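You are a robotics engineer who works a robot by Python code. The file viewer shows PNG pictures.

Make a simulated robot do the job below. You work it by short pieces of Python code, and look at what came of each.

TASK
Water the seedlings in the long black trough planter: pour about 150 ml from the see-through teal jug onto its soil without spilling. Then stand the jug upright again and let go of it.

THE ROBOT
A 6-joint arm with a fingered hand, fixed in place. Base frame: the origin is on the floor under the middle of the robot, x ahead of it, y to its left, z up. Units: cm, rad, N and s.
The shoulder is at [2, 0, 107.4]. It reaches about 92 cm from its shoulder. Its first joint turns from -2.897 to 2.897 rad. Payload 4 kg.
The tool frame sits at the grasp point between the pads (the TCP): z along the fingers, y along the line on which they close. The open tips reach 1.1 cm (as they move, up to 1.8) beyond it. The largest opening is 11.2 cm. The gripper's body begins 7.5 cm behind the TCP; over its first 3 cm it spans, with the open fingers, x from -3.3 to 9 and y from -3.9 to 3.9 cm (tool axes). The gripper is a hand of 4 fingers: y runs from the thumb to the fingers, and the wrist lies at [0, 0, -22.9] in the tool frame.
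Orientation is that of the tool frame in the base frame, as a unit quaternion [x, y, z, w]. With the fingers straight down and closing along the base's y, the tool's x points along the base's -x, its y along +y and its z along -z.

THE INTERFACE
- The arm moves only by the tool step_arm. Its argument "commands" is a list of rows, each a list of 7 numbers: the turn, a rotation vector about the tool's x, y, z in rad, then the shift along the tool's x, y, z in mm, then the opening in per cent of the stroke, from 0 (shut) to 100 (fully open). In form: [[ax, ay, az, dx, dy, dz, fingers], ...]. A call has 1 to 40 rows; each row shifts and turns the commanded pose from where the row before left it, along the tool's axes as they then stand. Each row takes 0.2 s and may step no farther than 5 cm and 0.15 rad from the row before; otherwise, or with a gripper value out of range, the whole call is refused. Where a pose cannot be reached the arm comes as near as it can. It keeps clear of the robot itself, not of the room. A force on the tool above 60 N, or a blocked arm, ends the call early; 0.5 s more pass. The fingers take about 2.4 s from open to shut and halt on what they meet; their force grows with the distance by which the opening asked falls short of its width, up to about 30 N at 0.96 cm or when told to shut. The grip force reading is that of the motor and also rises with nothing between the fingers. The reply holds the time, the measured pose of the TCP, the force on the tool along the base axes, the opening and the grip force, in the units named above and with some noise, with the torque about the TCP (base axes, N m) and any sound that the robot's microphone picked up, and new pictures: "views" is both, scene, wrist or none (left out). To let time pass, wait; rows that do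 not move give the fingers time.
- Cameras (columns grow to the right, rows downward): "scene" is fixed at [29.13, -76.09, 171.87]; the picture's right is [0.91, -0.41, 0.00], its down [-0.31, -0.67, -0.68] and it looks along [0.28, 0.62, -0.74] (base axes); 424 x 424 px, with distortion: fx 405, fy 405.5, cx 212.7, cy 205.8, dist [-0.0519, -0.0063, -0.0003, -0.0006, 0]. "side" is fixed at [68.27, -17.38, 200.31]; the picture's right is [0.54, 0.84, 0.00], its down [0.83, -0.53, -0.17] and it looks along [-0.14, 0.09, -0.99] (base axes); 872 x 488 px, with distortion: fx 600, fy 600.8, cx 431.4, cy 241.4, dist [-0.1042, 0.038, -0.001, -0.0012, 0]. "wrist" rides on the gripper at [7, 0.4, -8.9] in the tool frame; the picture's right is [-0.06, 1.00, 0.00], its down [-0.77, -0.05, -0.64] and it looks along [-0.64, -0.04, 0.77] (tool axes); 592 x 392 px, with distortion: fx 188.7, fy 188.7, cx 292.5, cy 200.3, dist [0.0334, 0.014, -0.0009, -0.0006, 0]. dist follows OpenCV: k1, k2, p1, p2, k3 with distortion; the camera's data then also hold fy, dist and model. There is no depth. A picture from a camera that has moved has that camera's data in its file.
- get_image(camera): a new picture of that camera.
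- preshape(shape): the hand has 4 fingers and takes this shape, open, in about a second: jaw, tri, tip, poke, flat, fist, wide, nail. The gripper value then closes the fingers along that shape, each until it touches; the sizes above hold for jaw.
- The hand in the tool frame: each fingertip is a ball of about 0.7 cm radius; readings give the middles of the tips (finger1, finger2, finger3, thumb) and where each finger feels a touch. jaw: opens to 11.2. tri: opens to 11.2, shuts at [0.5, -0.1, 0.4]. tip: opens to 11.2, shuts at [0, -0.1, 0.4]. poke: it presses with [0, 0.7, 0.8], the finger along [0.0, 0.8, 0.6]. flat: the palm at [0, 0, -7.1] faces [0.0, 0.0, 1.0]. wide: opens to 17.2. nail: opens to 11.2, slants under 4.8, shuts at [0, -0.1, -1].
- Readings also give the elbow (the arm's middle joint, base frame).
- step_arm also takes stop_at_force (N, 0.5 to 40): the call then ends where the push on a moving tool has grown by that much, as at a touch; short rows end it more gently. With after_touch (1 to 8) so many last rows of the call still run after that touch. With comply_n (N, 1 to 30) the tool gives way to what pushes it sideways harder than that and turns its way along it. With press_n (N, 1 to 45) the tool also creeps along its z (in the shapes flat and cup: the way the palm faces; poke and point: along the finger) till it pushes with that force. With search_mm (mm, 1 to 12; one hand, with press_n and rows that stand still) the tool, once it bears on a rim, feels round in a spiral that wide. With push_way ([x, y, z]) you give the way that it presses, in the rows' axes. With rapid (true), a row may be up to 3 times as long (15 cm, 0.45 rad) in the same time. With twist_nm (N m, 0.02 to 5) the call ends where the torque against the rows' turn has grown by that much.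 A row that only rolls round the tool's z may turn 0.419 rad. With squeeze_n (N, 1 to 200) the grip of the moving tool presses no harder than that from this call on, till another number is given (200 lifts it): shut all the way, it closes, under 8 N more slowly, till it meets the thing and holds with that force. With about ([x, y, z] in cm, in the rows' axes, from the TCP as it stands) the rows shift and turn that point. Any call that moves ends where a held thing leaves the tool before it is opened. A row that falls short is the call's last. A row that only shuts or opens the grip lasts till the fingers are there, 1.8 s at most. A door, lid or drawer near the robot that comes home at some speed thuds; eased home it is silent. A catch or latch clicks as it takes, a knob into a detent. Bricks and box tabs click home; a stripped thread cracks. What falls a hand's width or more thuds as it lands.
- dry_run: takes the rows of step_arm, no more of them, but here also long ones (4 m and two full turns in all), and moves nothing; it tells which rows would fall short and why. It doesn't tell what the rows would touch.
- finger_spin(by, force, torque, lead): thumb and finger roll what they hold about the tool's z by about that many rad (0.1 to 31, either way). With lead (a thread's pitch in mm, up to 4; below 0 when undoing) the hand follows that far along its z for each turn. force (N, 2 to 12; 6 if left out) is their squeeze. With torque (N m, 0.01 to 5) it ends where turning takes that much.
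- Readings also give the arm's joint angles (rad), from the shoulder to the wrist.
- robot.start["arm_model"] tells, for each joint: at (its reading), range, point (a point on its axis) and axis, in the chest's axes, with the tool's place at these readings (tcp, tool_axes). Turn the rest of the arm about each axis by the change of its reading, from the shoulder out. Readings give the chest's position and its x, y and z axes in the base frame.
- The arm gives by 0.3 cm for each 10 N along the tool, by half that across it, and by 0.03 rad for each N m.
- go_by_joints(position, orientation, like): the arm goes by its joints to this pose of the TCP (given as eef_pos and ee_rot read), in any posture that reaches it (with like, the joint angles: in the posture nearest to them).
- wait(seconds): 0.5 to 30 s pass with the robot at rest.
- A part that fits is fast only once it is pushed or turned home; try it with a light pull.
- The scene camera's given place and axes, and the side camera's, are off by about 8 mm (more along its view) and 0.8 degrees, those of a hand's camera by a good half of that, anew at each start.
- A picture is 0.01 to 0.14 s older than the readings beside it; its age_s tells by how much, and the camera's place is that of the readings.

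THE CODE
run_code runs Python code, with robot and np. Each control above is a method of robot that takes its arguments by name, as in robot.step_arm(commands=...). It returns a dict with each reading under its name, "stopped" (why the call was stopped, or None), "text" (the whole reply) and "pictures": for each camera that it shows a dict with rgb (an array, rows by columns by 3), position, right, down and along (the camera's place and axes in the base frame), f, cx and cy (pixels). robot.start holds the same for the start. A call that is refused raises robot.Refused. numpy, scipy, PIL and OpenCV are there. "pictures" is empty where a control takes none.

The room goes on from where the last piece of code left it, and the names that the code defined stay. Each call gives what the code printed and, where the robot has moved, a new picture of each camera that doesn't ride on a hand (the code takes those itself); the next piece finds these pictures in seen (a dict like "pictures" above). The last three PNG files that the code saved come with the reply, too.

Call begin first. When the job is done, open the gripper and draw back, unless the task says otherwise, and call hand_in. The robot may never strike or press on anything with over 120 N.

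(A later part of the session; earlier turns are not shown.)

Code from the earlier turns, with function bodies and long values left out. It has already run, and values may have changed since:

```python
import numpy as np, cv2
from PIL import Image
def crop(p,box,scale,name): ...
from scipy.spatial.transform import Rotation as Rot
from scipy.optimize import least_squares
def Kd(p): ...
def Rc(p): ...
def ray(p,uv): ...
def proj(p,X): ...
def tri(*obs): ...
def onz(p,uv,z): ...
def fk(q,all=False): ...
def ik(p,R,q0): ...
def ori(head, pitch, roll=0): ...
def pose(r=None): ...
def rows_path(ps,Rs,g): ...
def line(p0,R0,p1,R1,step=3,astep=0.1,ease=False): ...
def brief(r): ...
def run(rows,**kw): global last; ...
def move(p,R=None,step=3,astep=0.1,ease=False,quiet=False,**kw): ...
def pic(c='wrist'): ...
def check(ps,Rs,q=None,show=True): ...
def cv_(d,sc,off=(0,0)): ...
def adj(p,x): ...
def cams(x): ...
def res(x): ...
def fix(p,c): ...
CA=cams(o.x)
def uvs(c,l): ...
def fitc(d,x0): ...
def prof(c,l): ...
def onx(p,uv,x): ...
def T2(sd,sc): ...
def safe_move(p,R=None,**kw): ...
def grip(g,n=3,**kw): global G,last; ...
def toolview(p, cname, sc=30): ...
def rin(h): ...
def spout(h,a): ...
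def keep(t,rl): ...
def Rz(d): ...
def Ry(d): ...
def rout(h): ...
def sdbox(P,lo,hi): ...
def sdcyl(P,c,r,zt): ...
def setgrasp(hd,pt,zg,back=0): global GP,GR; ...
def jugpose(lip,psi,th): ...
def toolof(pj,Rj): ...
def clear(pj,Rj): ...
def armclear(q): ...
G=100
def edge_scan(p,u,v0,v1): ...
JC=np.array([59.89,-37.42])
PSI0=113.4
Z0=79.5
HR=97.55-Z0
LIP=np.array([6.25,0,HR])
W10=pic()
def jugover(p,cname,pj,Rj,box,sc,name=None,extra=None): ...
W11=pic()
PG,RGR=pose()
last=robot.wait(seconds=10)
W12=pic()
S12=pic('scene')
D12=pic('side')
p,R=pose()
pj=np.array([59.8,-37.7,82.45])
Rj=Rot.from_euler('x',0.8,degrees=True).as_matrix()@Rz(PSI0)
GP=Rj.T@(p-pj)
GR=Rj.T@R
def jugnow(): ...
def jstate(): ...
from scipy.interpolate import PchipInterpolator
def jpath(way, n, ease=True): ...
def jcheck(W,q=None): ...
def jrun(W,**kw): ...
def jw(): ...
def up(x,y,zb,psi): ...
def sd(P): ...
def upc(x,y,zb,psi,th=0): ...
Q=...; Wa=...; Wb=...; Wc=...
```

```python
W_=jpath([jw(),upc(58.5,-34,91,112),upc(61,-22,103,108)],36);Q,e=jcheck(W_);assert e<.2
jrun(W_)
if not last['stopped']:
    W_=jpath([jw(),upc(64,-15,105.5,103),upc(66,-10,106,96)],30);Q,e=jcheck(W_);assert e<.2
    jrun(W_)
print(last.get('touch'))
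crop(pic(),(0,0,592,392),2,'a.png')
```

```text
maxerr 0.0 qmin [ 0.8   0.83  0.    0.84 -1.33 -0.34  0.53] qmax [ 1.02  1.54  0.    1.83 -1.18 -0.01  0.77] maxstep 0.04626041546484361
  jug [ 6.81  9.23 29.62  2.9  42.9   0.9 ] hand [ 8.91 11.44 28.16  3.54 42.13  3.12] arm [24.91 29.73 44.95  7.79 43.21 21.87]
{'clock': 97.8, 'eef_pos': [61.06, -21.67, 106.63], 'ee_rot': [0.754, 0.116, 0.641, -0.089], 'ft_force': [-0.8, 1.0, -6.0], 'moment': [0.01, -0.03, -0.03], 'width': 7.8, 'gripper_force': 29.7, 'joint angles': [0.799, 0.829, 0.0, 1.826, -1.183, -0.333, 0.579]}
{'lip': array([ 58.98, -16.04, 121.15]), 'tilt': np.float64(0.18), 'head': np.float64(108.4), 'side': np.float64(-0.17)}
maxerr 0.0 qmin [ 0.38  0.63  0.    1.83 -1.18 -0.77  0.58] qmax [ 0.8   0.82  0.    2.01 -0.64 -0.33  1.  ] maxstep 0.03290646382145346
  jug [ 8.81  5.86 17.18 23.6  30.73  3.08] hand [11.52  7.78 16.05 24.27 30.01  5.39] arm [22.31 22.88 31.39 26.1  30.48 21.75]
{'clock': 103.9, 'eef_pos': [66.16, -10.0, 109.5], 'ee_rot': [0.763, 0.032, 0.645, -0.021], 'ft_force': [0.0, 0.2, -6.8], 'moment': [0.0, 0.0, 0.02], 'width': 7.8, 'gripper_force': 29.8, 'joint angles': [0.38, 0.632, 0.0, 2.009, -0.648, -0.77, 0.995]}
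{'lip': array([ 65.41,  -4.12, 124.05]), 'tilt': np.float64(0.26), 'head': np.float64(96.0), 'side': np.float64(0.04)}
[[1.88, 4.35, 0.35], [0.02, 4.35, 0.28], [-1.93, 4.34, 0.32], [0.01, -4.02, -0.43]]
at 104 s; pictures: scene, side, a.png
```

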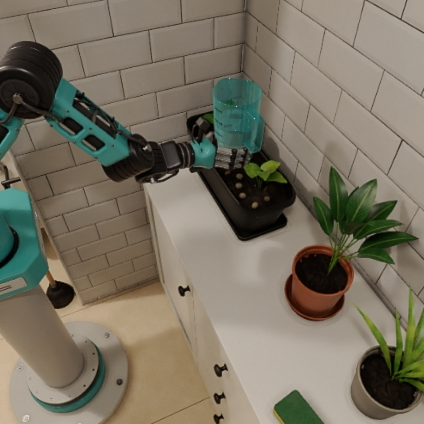

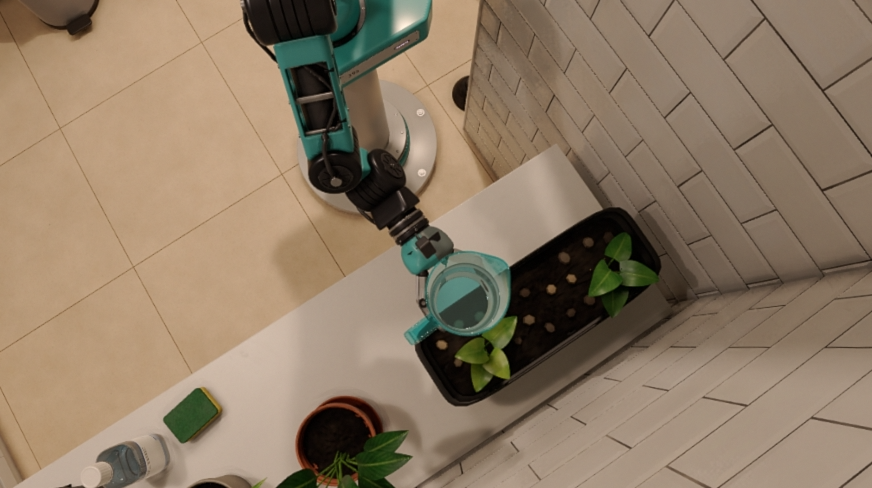

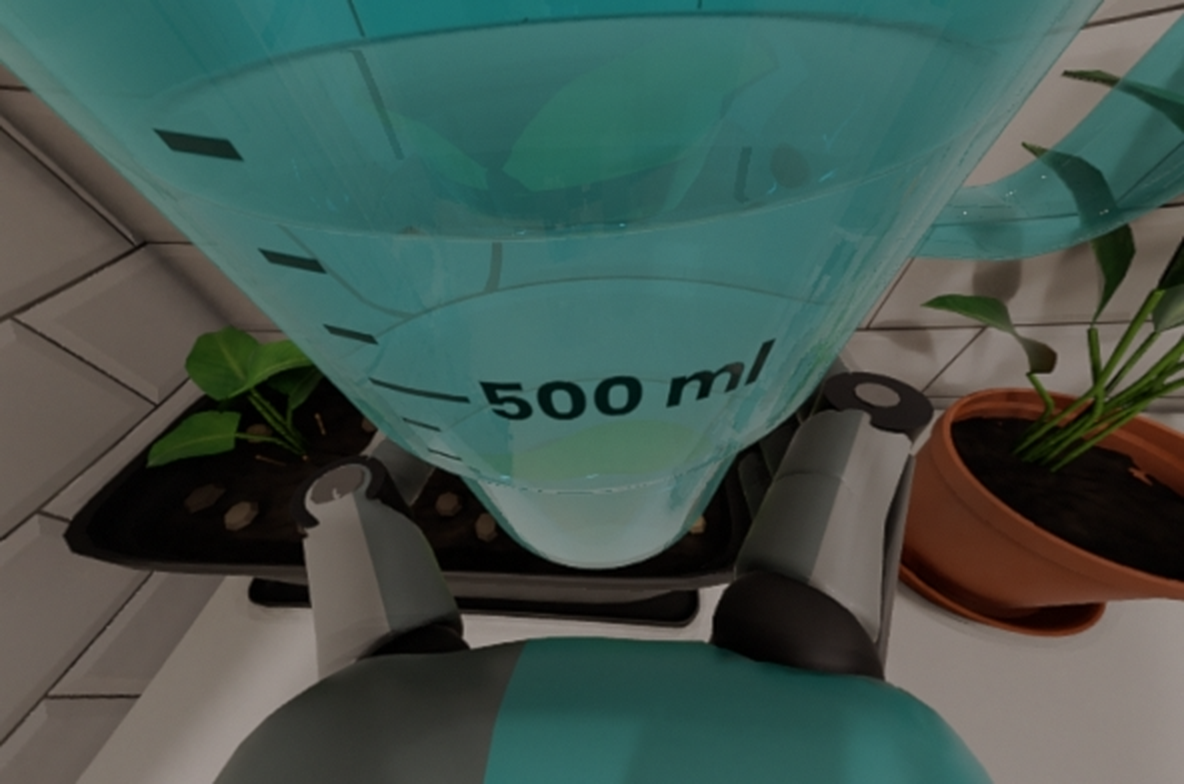

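```python
from scipy import ndimage as ndi
def dark(p):
    g=p['rgb'][...,1].astype(float);bg=ndi.grey_closing(g,size=(11,11));return np.clip(1-g/np.maximum(bg,20),0,1)
d10=dark(W10);m=np.zeros_like(d10,bool)
for x0,y0,x1,y1 in[(56,38,103,58),(110,101,146,116),(144,140,173,154),(167,169,219,185),(218,150,363,196)]: m[y0:y1,x0:x1]=True
vv,uu=np.nonzero(m&(d10>.5));c10=fix(W10,'wrist');MK=[]
for u,v in zip(uu,vv):
    o_,dv=ray(c10,(u,v));t=np.linspace(1,9,800);P=o_+t[:,None]*dv
    k=np.argmax(np.hypot(*(P[:,:2]-JC).T)<rout(P[:,2]-Z0))
    if k>0: MK.append(Rz(PSI0).T@(P[k]-np.r_[JC,Z0]))
MK=np.array(MK);print(len(MK),MK.min(0),MK.max(0))
def track(p,tp,x0=None):
    # jug pose in tool frame; x = small rotation (tool axes) about the grasp point and shift
    P,R=tp;c=fix(p,'wrist');d=dark(p);x=np.zeros(6) if x0 is None else x0.copy()
    def pts(x):
        Xt=(MK-GP0)@GR0;Xt=Rot.from_rotvec(x[:3]).apply(Xt)+x[3:];return proj(c,Xt@R.T+P)
    dt=ndi.distance_transform_edt(d<.45)
    for sg in(8,3,1):
        def f(x):
            uv=pts(x);e=ndi.map_coordinates(dt,[uv[:,1],uv[:,0]],order=1,mode='nearest')
            return np.r_[np.sqrt(np.log1p((e/sg)**2)+1e-9)*sg*.3,x[3:]/0.25,x[:3]/.2]
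        x=least_squares(f,x,x_scale=[.01]*3+[.05]*3).x
    uv=pts(x);sc=np.mean(ndi.map_coordinates(d,[uv[:,1],uv[:,0]],order=1)>.4)
    return x,sc
P10,R10=np.array([59.85,-37.44,82.98]),Rot.from_quat([0.748,0.146,0.636,-0.123]).as_matrix()
GP0=Rz(PSI0).T@(P10-np.r_[JC,Z0]);GR0=Rz(PSI0).T@R10
def tpose(p):
    # tool pose from the wrist camera's reported pose
    Rt=Rc(p).T@Rc(W10)@R10;return np.array(p['position'])-Rt@R10.T@(np.array(W10['position'])-P10),Rt
XT=np.array([0,0,0,0,.15,-.1])
W13=pic();last=robot.wait(seconds=8);W14=pic();print(last['mean force'])
for nm,p in[('11',W11),('12',W12),('13',W13),('14',W14)]:
    XT,sc=track(p,tpose(p),XT);print(nm,np.degrees(XT[:3]),XT[3:],round(sc,2))
```

```text
1683 [-1.8   4.5   8.97] [ 2.23  5.   11.38]
[0.05, 0.04, -6.58]
11 [ 0.1  -0.01  3.27] [-0.12 -0.21 -0.11] 0.54
12 [0.71 0.26 3.62] [-0.2  -0.29 -0.13] 0.56
13 [0.58 1.05 3.58] [-0.22 -0.22 -0.14] 0.57
14 [0.57 0.23 3.86] [-0.19 -0.26 -0.14] 0.57
at 112 s; pictures: scene, side
```

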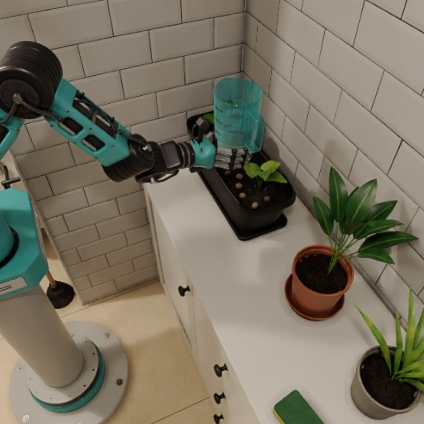

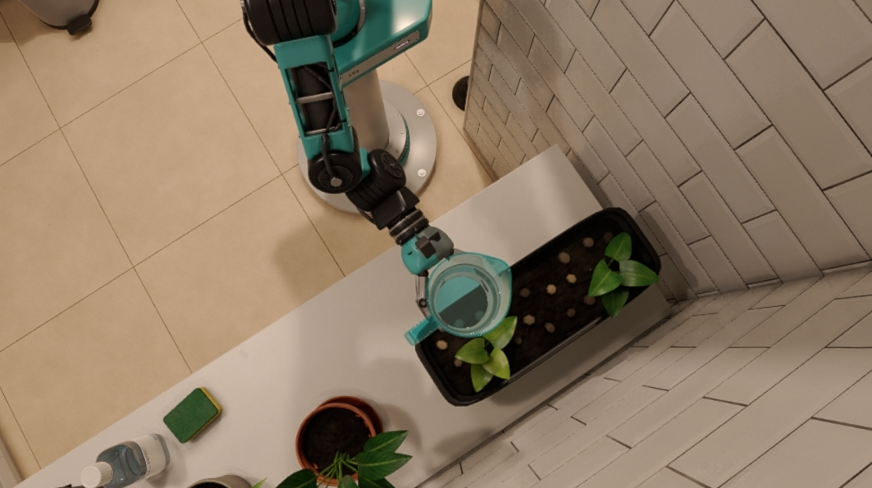

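```python
a=np.array(Image.fromarray(W10['rgb'][20:240,40:400]).resize((1080,660)))
for u in (proj(c10,MK@Rz(PSI0).T+np.r_[JC,Z0])+.5-[40,20])*3: cv2.circle(a,(int(u[0]),int(u[1])),0,(255,0,0),-1)
b=np.array(Image.fromarray(np.dstack([255-255*dark(W13),255-255*dark(W14),255-255*dark(W14)]).astype('uint8')[40:260,40:400]).resize((1080,660)))
Image.fromarray(np.vstack([a,b])).save('a.png')
pj,Rj=jugnow()
jugover(seen['scene'],'scene',pj,Rj,(180,65,300,185),8,'b.png');jugover(seen['side'],'side',pj,Rj,(385,230,535,360),8,'c.png');
```

```text
at 112 s; pictures: a.png, b.png, c.png
```

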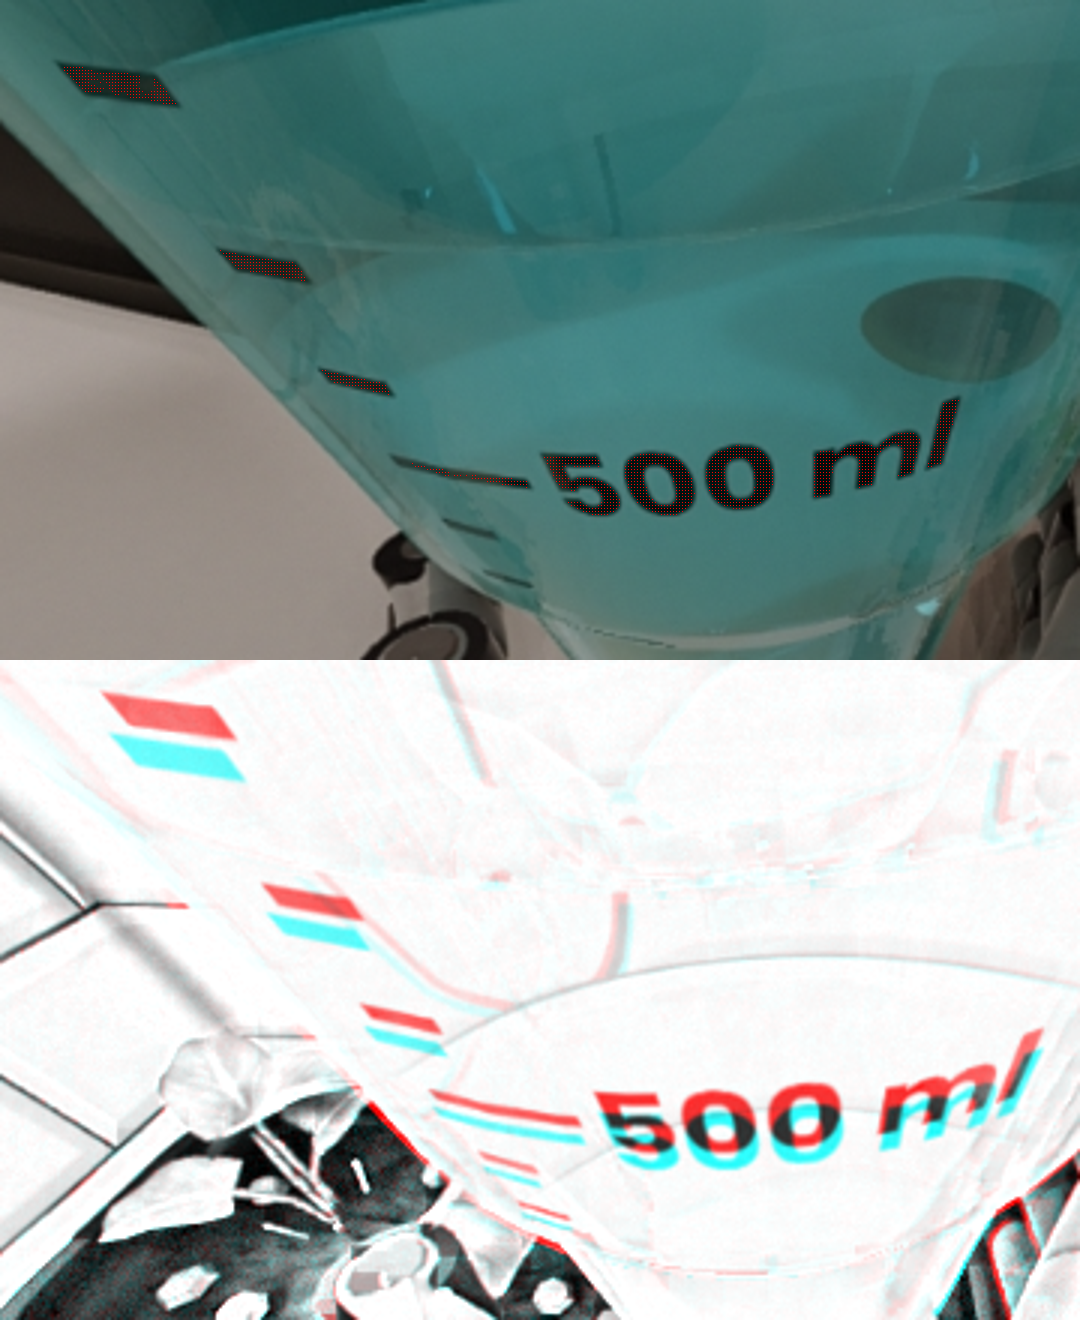

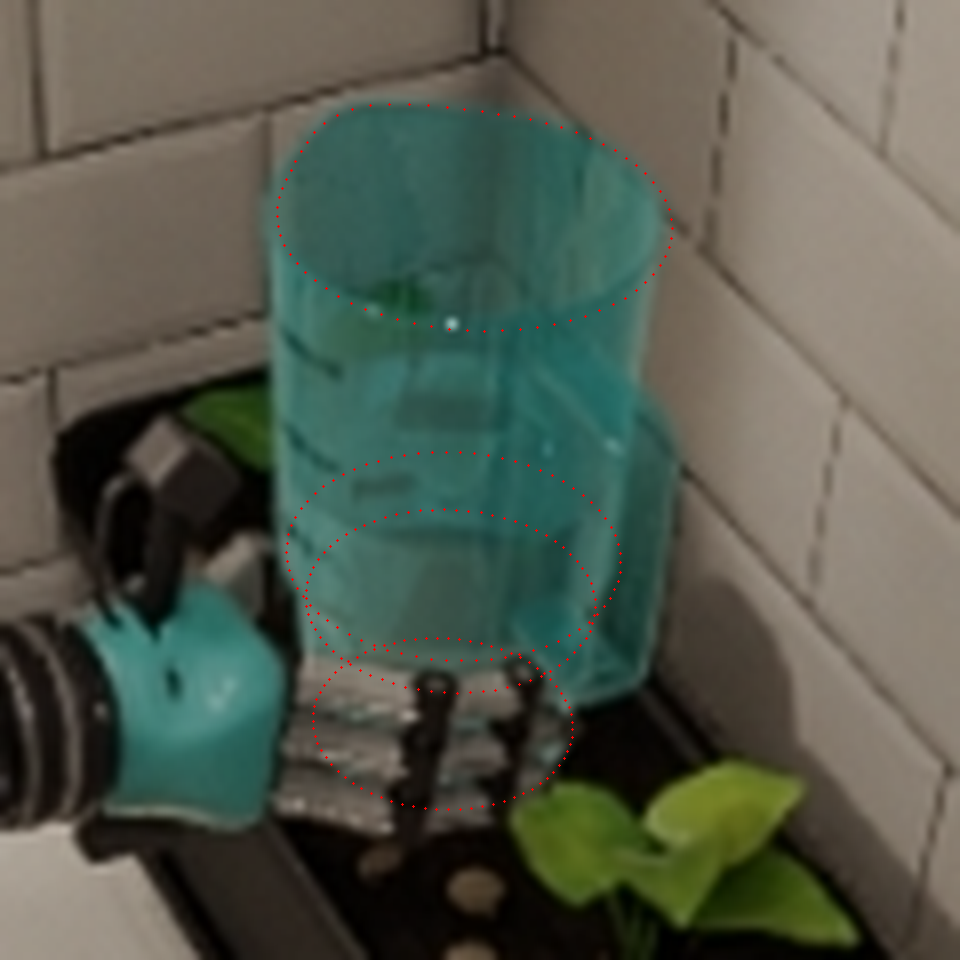

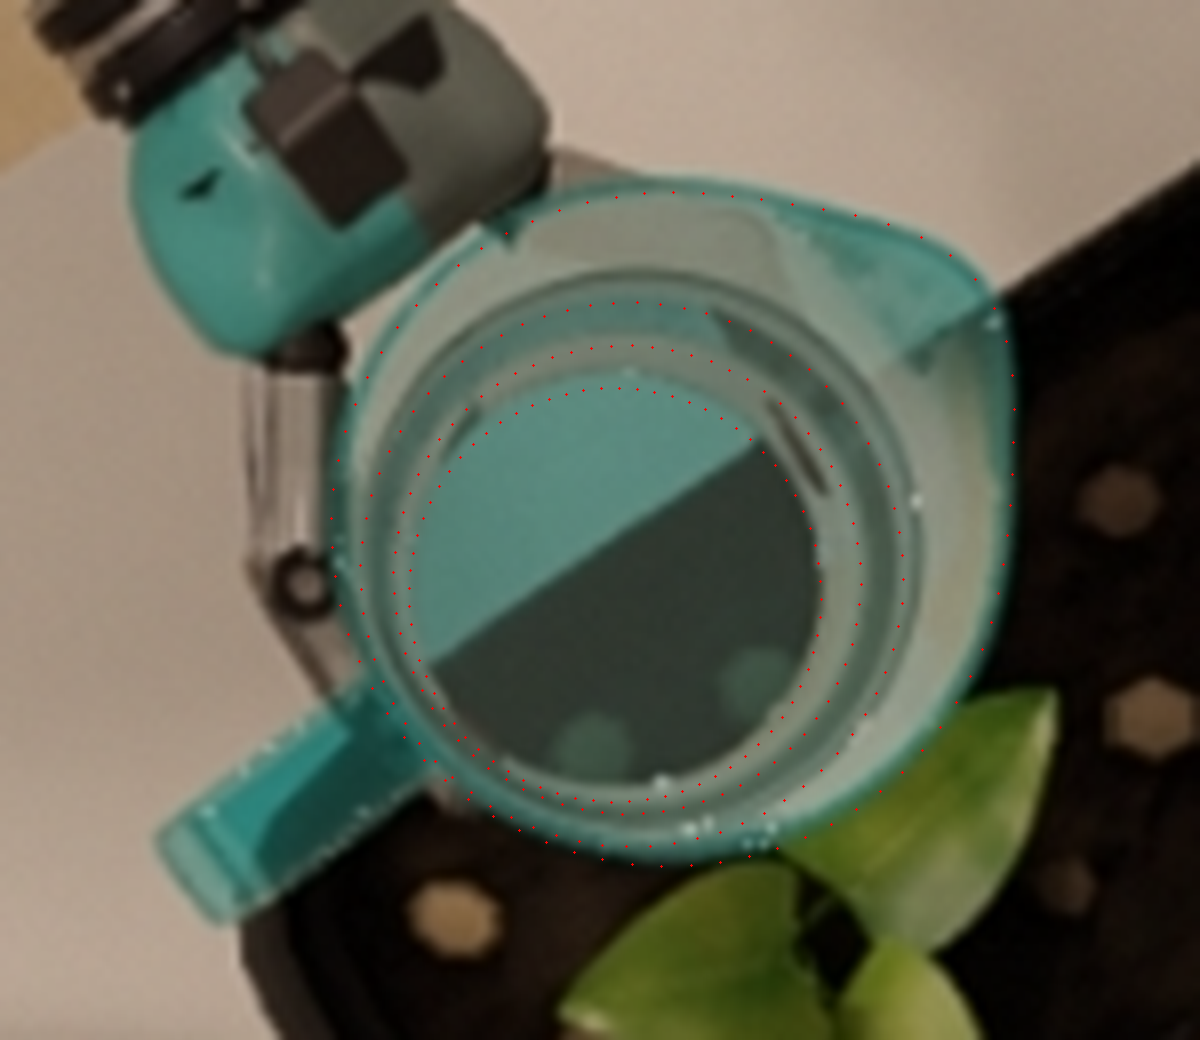

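```python
def marks(p):
    d=dark(p)[15:240,40:420]>.5;lab,n=ndi.label(d);o=[]
    for i,sl in enumerate(ndi.find_objects(lab)):
        a=(lab[sl]==i+1).sum()
        if 60<a<600:
            cy,cx=ndi.center_of_mass(lab==i+1);o.append((round(cx+40),round(cy+15),int(a)))
    return sorted(o)
for p in(W12,W14):print(marks(p))
W_=jpath([jw(),upc(66,-8,106,75),upc(62,-7,104,52)],40);Q,e=jcheck(W_);assert e<.2
jrun(W_)
if not last['stopped']:
    W_=jpath([jw(),[68.3,-1,116,50,25]],20);Q,e=jcheck(W_);assert e<.2
    jrun(W_)
last=robot.wait(seconds=10);print(last['mean force'],last.get('touch'))
W15=pic();print(marks(W15));crop(W15,(0,0,592,392),2,'a.png')
pj,Rj=jugnow()
jugover(pic('scene'),'scene',pj,Rj,(160,60,300,200),7,'b.png');jugover(pic('side'),'side',pj,Rj,(400,210,590,370),6,'c.png');
```

```text
[(94, 61, 294), (107, 138, 257), (142, 122, 146), (172, 160, 75), (177, 234, 164), (208, 190, 90), (250, 193, 230), (278, 193, 282), (306, 191, 282), (349, 185, 295), (376, 228, 148), (377, 174, 79), (392, 216, 161)]
[(61, 127, 92), (97, 58, 296), (139, 195, 234), (144, 120, 151), (174, 159, 75), (188, 233, 93), (211, 190, 97), (222, 237, 74), (252, 193, 233), (279, 193, 284), (308, 191, 293), (351, 185, 302), (376, 230, 189), (379, 175, 87), (394, 213, 126), (408, 203, 122)]
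maxerr 0.0 qmin [-0.34  0.59  0.    1.97 -0.65 -0.89  1.  ] qmax [ 0.38  0.76  0.    2.04  1.17 -0.41  2.59] maxstep 0.09870115495761796
  jug [ 9.7   5.14 15.41 24.5  28.49  8.94] hand [11.75  7.67 13.95 25.16 12.94 11.82] arm [20.   22.4  21.37 25.97  7.1  25.28]
{'clock': 120.0, 'eef_pos': [62.08, -6.86, 107.56], 'ee_rot': [0.721, -0.255, 0.605, 0.224], 'ft_force': [-0.1, 0.6, -7.1], 'moment': [0.0, -0.07, -0.02], 'width': 7.7, 'gripper_force': 30.2, 'joint angles': [-0.344, 0.754, 0.0, 1.972, 1.173, -0.4, 2.583]}
{'lip': array([ 65.69,  -2.07, 122.08]), 'tilt': np.float64(0.15), 'head': np.float64(52.0), 'side': np.float64(0.15)}
maxerr 0.0 qmin [-0.34  0.76  0.    1.97  1.18 -0.41  2.27] qmax [-0.31  0.84  0.    1.98  1.27 -0.38  2.59] maxstep 0.02561349798218826
  jug [ 6.6   5.01 16.07 21.09 27.25 16.45] hand [ 7.53  4.69 14.22 22.33 12.94 18.14] arm [18.09 23.11 20.63 23.15  7.09 37.11]
{'clock': 124.4, 'eef_pos': [61.0, -9.69, 105.4], 'ee_rot': [0.741, -0.13, 0.533, 0.387], 'ft_force': [0.6, -0.2, -6.8], 'moment': [-0.11, -0.02, 0.0], 'width': 7.74, 'gripper_force': 29.8, 'joint angles': [-0.321, 0.846, 0.0, 1.963, 1.283, -0.374, 2.271]}
{'lip': array([ 68.32,  -0.73, 116.03]), 'tilt': np.float64(25.03), 'head': np.float64(49.7), 'side': np.float64(-0.31)}
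[-0.02, -0.06, -6.73] [[1.87, 4.31, 0.3], [0.03, 4.3, 0.3], [-1.85, 4.25, 0.33], [0.04, -3.91, -0.5]]
[(72, 149, 570), (103, 99, 273), (149, 151, 137), (178, 184, 67), (187, 233, 92), (257, 214, 198), (285, 214, 236), (313, 212, 233), (334, 25, 92), (350, 206, 162), (371, 200, 61), (385, 193, 68), (391, 224, 71)]
at 134 s; pictures: scene, side, a.png, b.png, c.png
```

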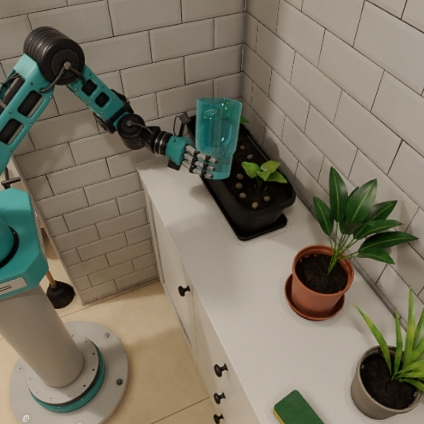

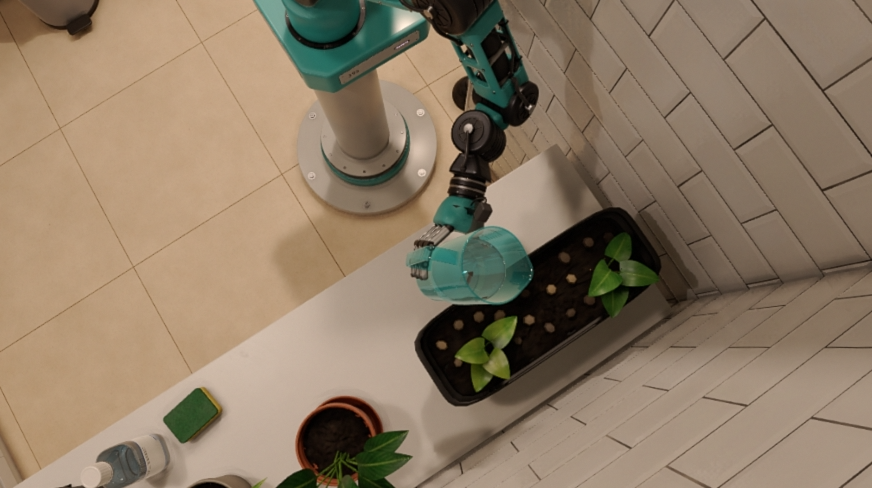

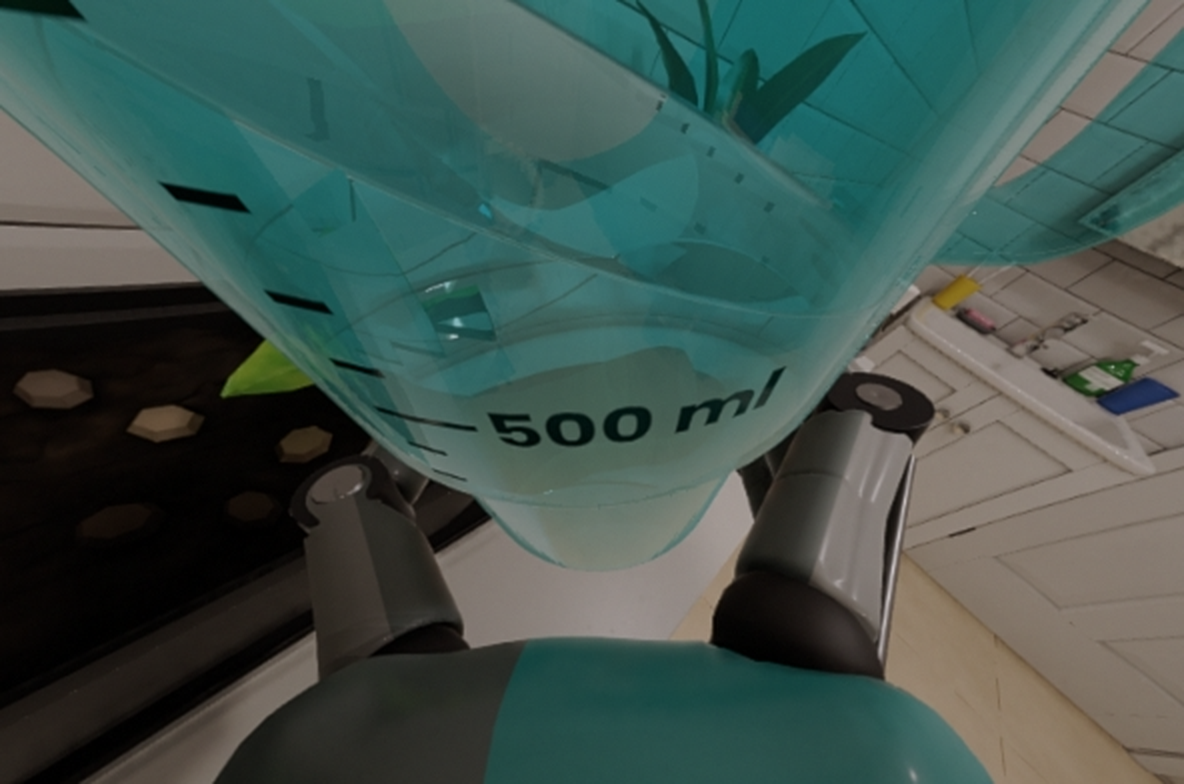

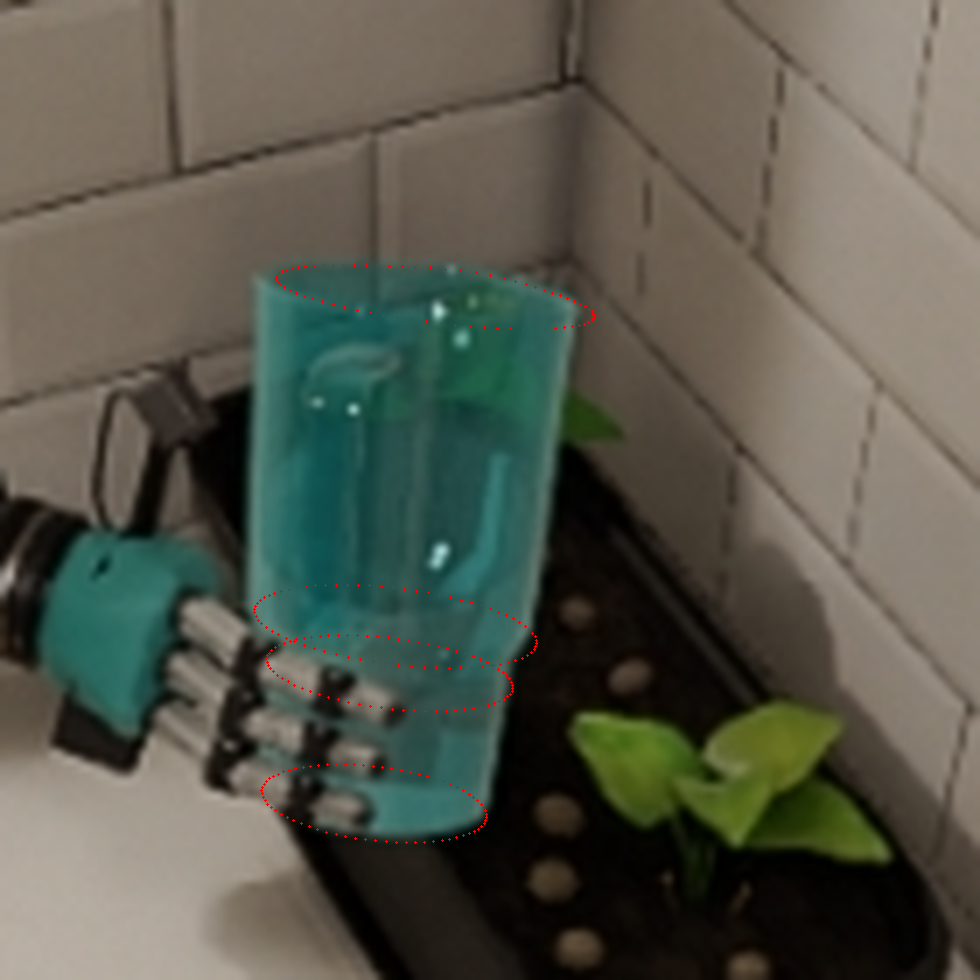

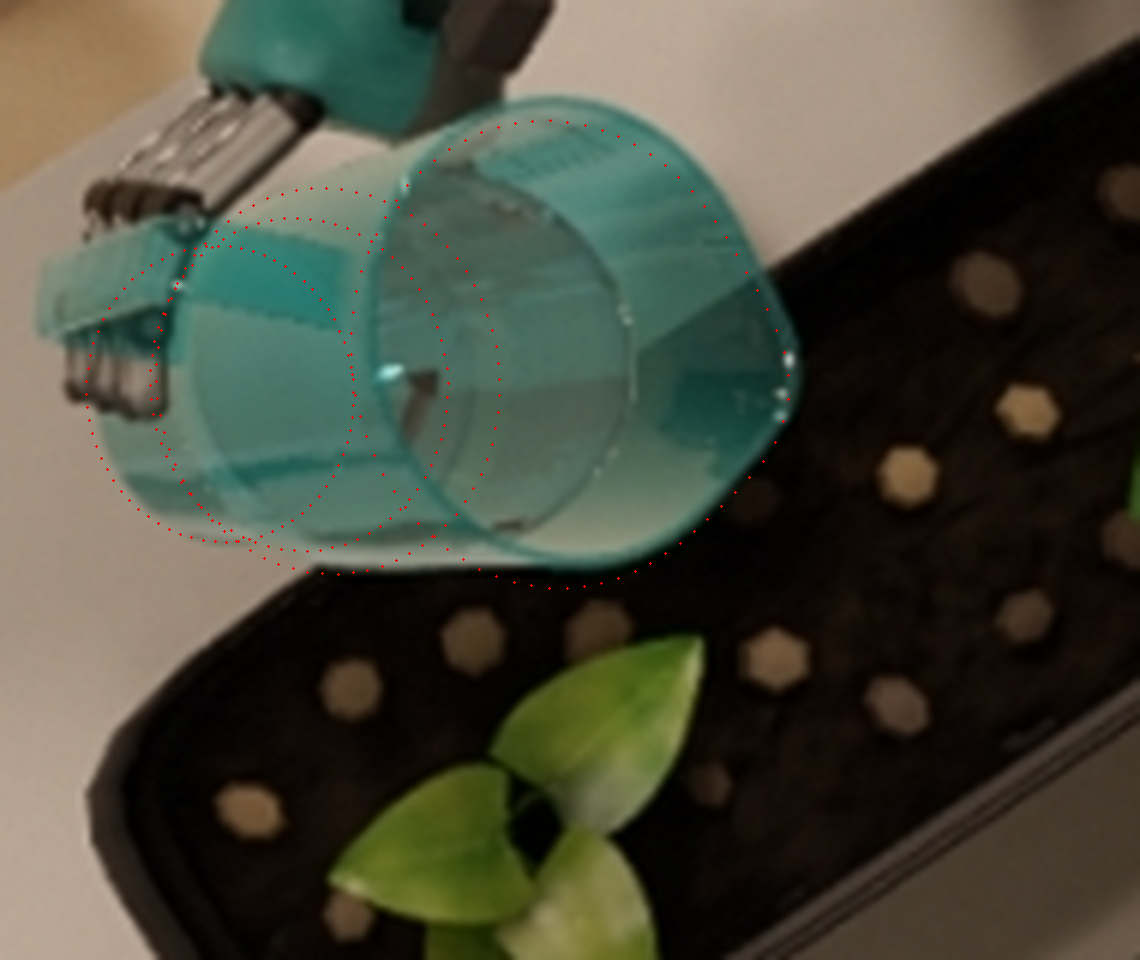

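```python
uvM=proj(c10,MK@Rz(PSI0).T+np.r_[JC,Z0])
lab,n=ndi.label(m&(d10>.5));L=lab[np.round(uvM[:,1]).astype(int),np.round(uvM[:,0]).astype(int)]
GRP=[MK[L==i] for i in range(1,n+1) if (L==i).sum()>60];GRP.sort(key=lambda g:proj(c10,g@Rz(PSI0).T+np.r_[JC,Z0]).mean(0)[0])
print([(proj(c10,g@Rz(PSI0).T+np.r_[JC,Z0]).mean(0).round().tolist(),len(g)) for g in GRP])
def tproj(X,x):
    Xt=Rot.from_rotvec(x[:3]).apply((X-GP0)@GR0)+x[3:];return proj(c10,Xt@R10.T+P10)
def track(p,x0):
    d=ndi.gaussian_filter(dark(p),.7);best=None
    def score(x):
        uv=tproj(MK[::3],x);return ndi.map_coordinates(d,[uv[:,1],uv[:,0]],order=1).mean()
    cands=[]
    for ry in np.radians(np.arange(-3,6.1,.25)):
        for rz in np.radians(np.arange(-3,3.1,.5)):
            x=x0+np.r_[0,ry,rz,0,0,0];cands.append((score(x),x))
    cands.sort(key=lambda c:-c[0])
    from scipy.optimize import minimize
    sc_=np.r_[.01,.01,.01,.05,.05,.05];out=[]
    for s0,x in cands[:3]:
        o_=minimize(lambda y:-score(y*sc_)+0.002*np.sum(((y*sc_)[3:]-[0,.15,-.1])**2/.1**2),x/sc_,method='Powell',options=dict(xtol=1e-2,ftol=1e-4));out.append((o_.fun,o_.x*sc_))
    x=min(out,key=lambda c:c[0])[1];return x,score(x)
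XT=np.array([0,0,0,0,.15,-.1])
for nm,p in[('11',W11),('12',W12),('13',W13),('14',W14),('15',W15)]:
    XT,sc=track(p,XT);print(nm,np.degrees(XT[:3]),XT[3:],round(sc,2))
def setXT(x):
    global GP,GR
    Rx=Rot.from_rotvec(x[:3]).as_matrix();GR=GR0@Rx.T;GP=GP0-GR@x[3:]
setXT(XT);print(jstate())
pj,Rj=jugnow()
jugover(seen['scene'],'scene',pj,Rj,(160,60,300,200),7,'b.png');jugover(seen['side'],'side',pj,Rj,(400,210,590,370),6,'c.png');
```

```text
[([79.0, 48.0], 208), ([128.0, 108.0], 134), ([158.0, 147.0], 74), ([234.0, 181.0], 223), ([259.0, 180.0], 279), ([286.0, 178.0], 282), ([327.0, 173.0], 312), ([354.0, 164.0], 107)]
11 [0.64 0.99 0.31] [ 0.09  0.27 -0.17] 0.64
12 [0.84 1.78 0.6 ] [ 0.07  0.24 -0.17] 0.65
13 [0.86 2.53 0.74] [ 0.06  0.27 -0.17] 0.64
14 [0.78 1.53 0.73] [ 0.06  0.27 -0.2 ] 0.63
15 [1.45 4.23 0.86] [ 0.05  0.28 -0.24] 0.68
{'lip': array([ 67.38,   0.03, 116.2 ]), 'tilt': np.float64(25.01), 'head': np.float64(52.6), 'side': np.float64(-3.47)}
at 134 s; pictures: b.png, c.png
```

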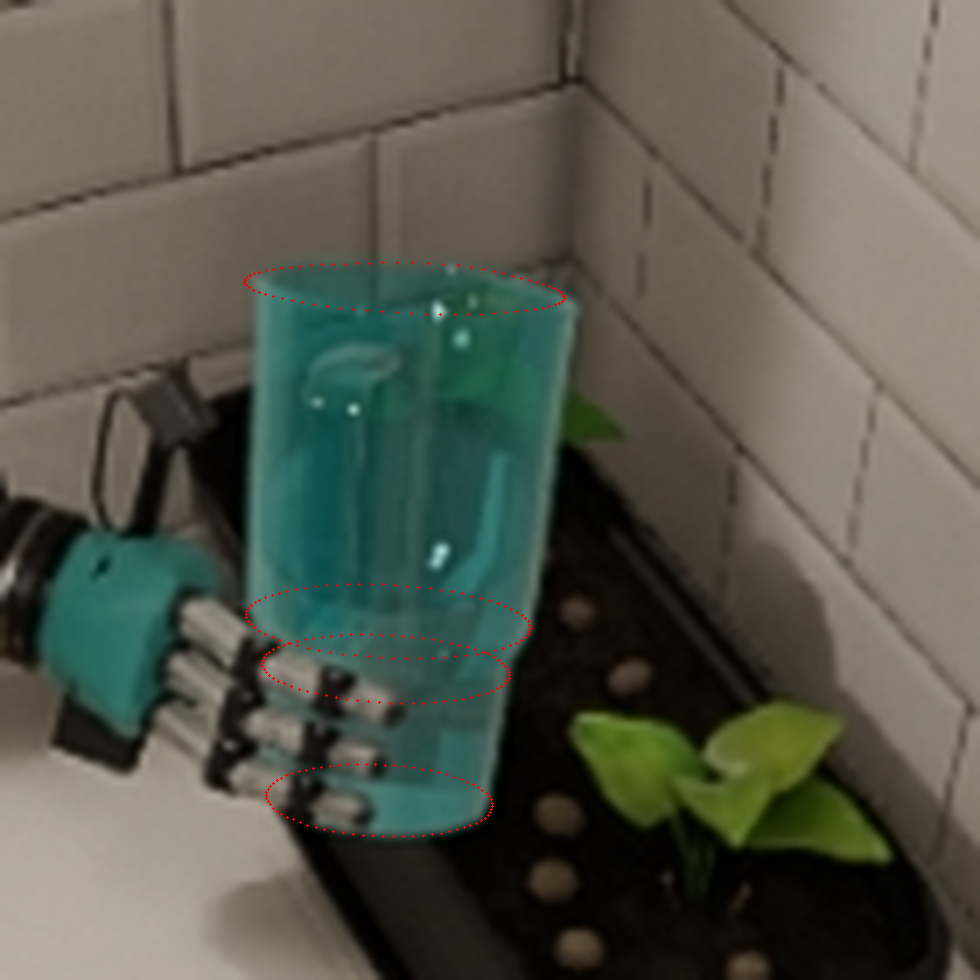

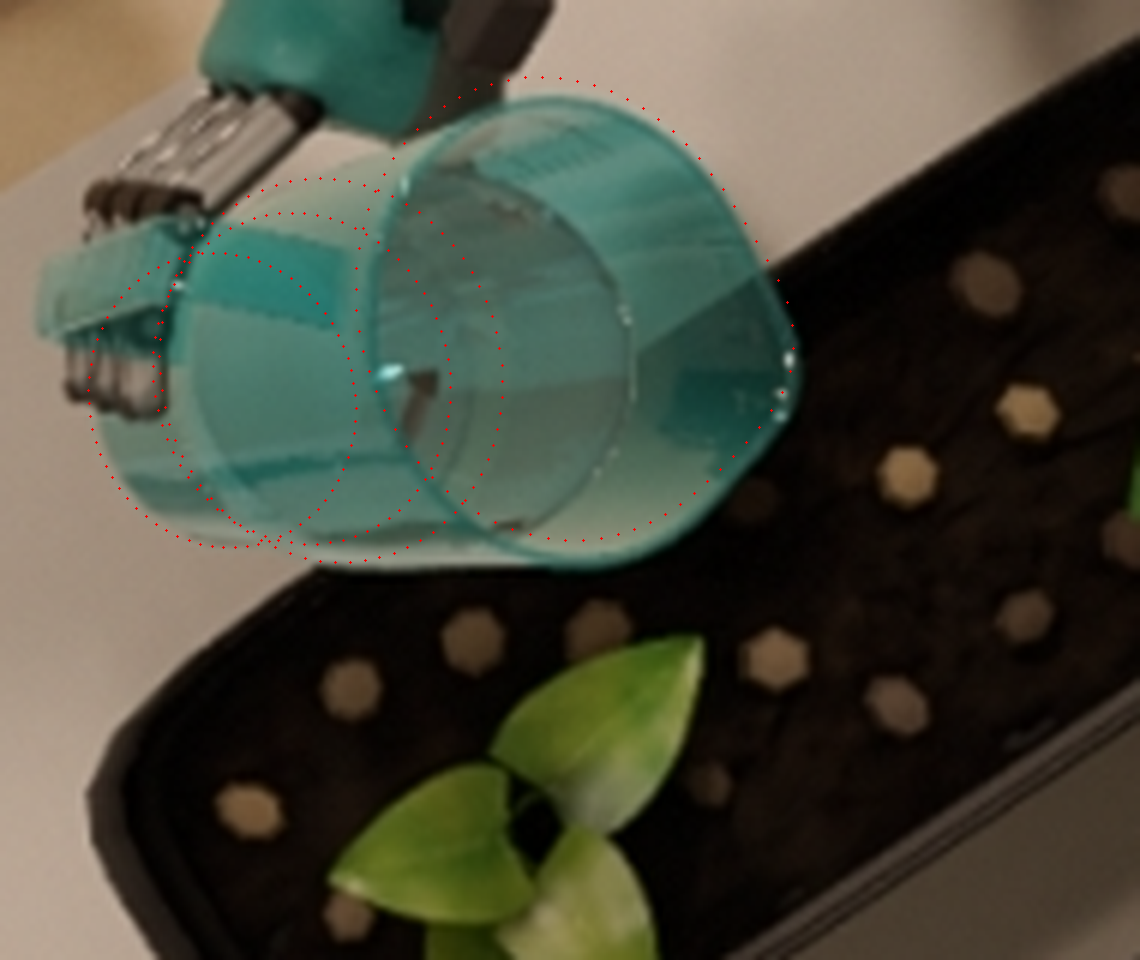

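```python
XTa=np.r_[np.radians([1.2,2.7,0.6]),0,.25,-.25];setXT(XTa)
W_=jpath([jw(),[71,0.7,109.3,50,42]],22);Q,e=jcheck(W_);assert e<.2
jrun(W_)
def weigh(n=3,t=10):
    global last
    o=[]
    for i in range(n): last=robot.wait(seconds=t);o.append(last['mean force'][2])
    print('weights',o,round(np.mean(o),3),last['moment'],last.get('touch'));return np.mean(o)
w0=weigh(3,10)
W16=pic();XT,sc=track(W16,XT);print(np.degrees(XT[:3]),XT[3:],round(sc,2));crop(W16,(0,0,592,392),2,'a.png')
pj,Rj=jugnow()
jugover(pic('scene'),'scene',pj,Rj,(160,70,300,210),7,'b.png');jugover(pic('side'),'side',pj,Rj,(400,210,590,370),6,'c.png');
```

```text
maxerr 0.0 qmin [-0.32  0.81  0.    1.85  1.24 -0.35  1.99] qmax [-0.32  0.95  0.    1.98  1.32 -0.31  2.24] maxstep 0.017975192382228666
  jug [ 3.58  3.1  11.66 17.89 25.29 15.46] hand [ 3.23  3.24 15.05 18.03 13.45 17.53] arm [14.4  20.75 17.6  19.79  7.04 36.44]
{'clock': 139.3, 'eef_pos': [62.0, -10.39, 102.4], 'ee_rot': [0.75, -0.043, 0.453, 0.481], 'ft_force': [0.2, -0.1, -6.6], 'moment': [-0.12, 0.06, -0.01], 'width': 7.45, 'gripper_force': 30.5, 'joint angles': [-0.316, 0.948, 0.0, 1.855, 1.314, -0.311, 1.981]}
{'lip': array([ 71.03,   0.66, 109.22]), 'tilt': np.float64(42.12), 'head': np.float64(50.0), 'side': np.float64(0.25)}
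weights [-6.67, -6.72, -6.75] -6.713 [-0.18, 0.07, -0.01] [[2.02, 4.24, 0.29], [-0.03, 4.14, 0.36], [-1.96, 4.22, 0.3], [0.07, -4.04, -0.56]]
[1.94 3.59 0.51] [ 0.01  0.19 -0.36] 0.65
at 169 s; pictures: scene, side, a.png, b.png, c.png
```

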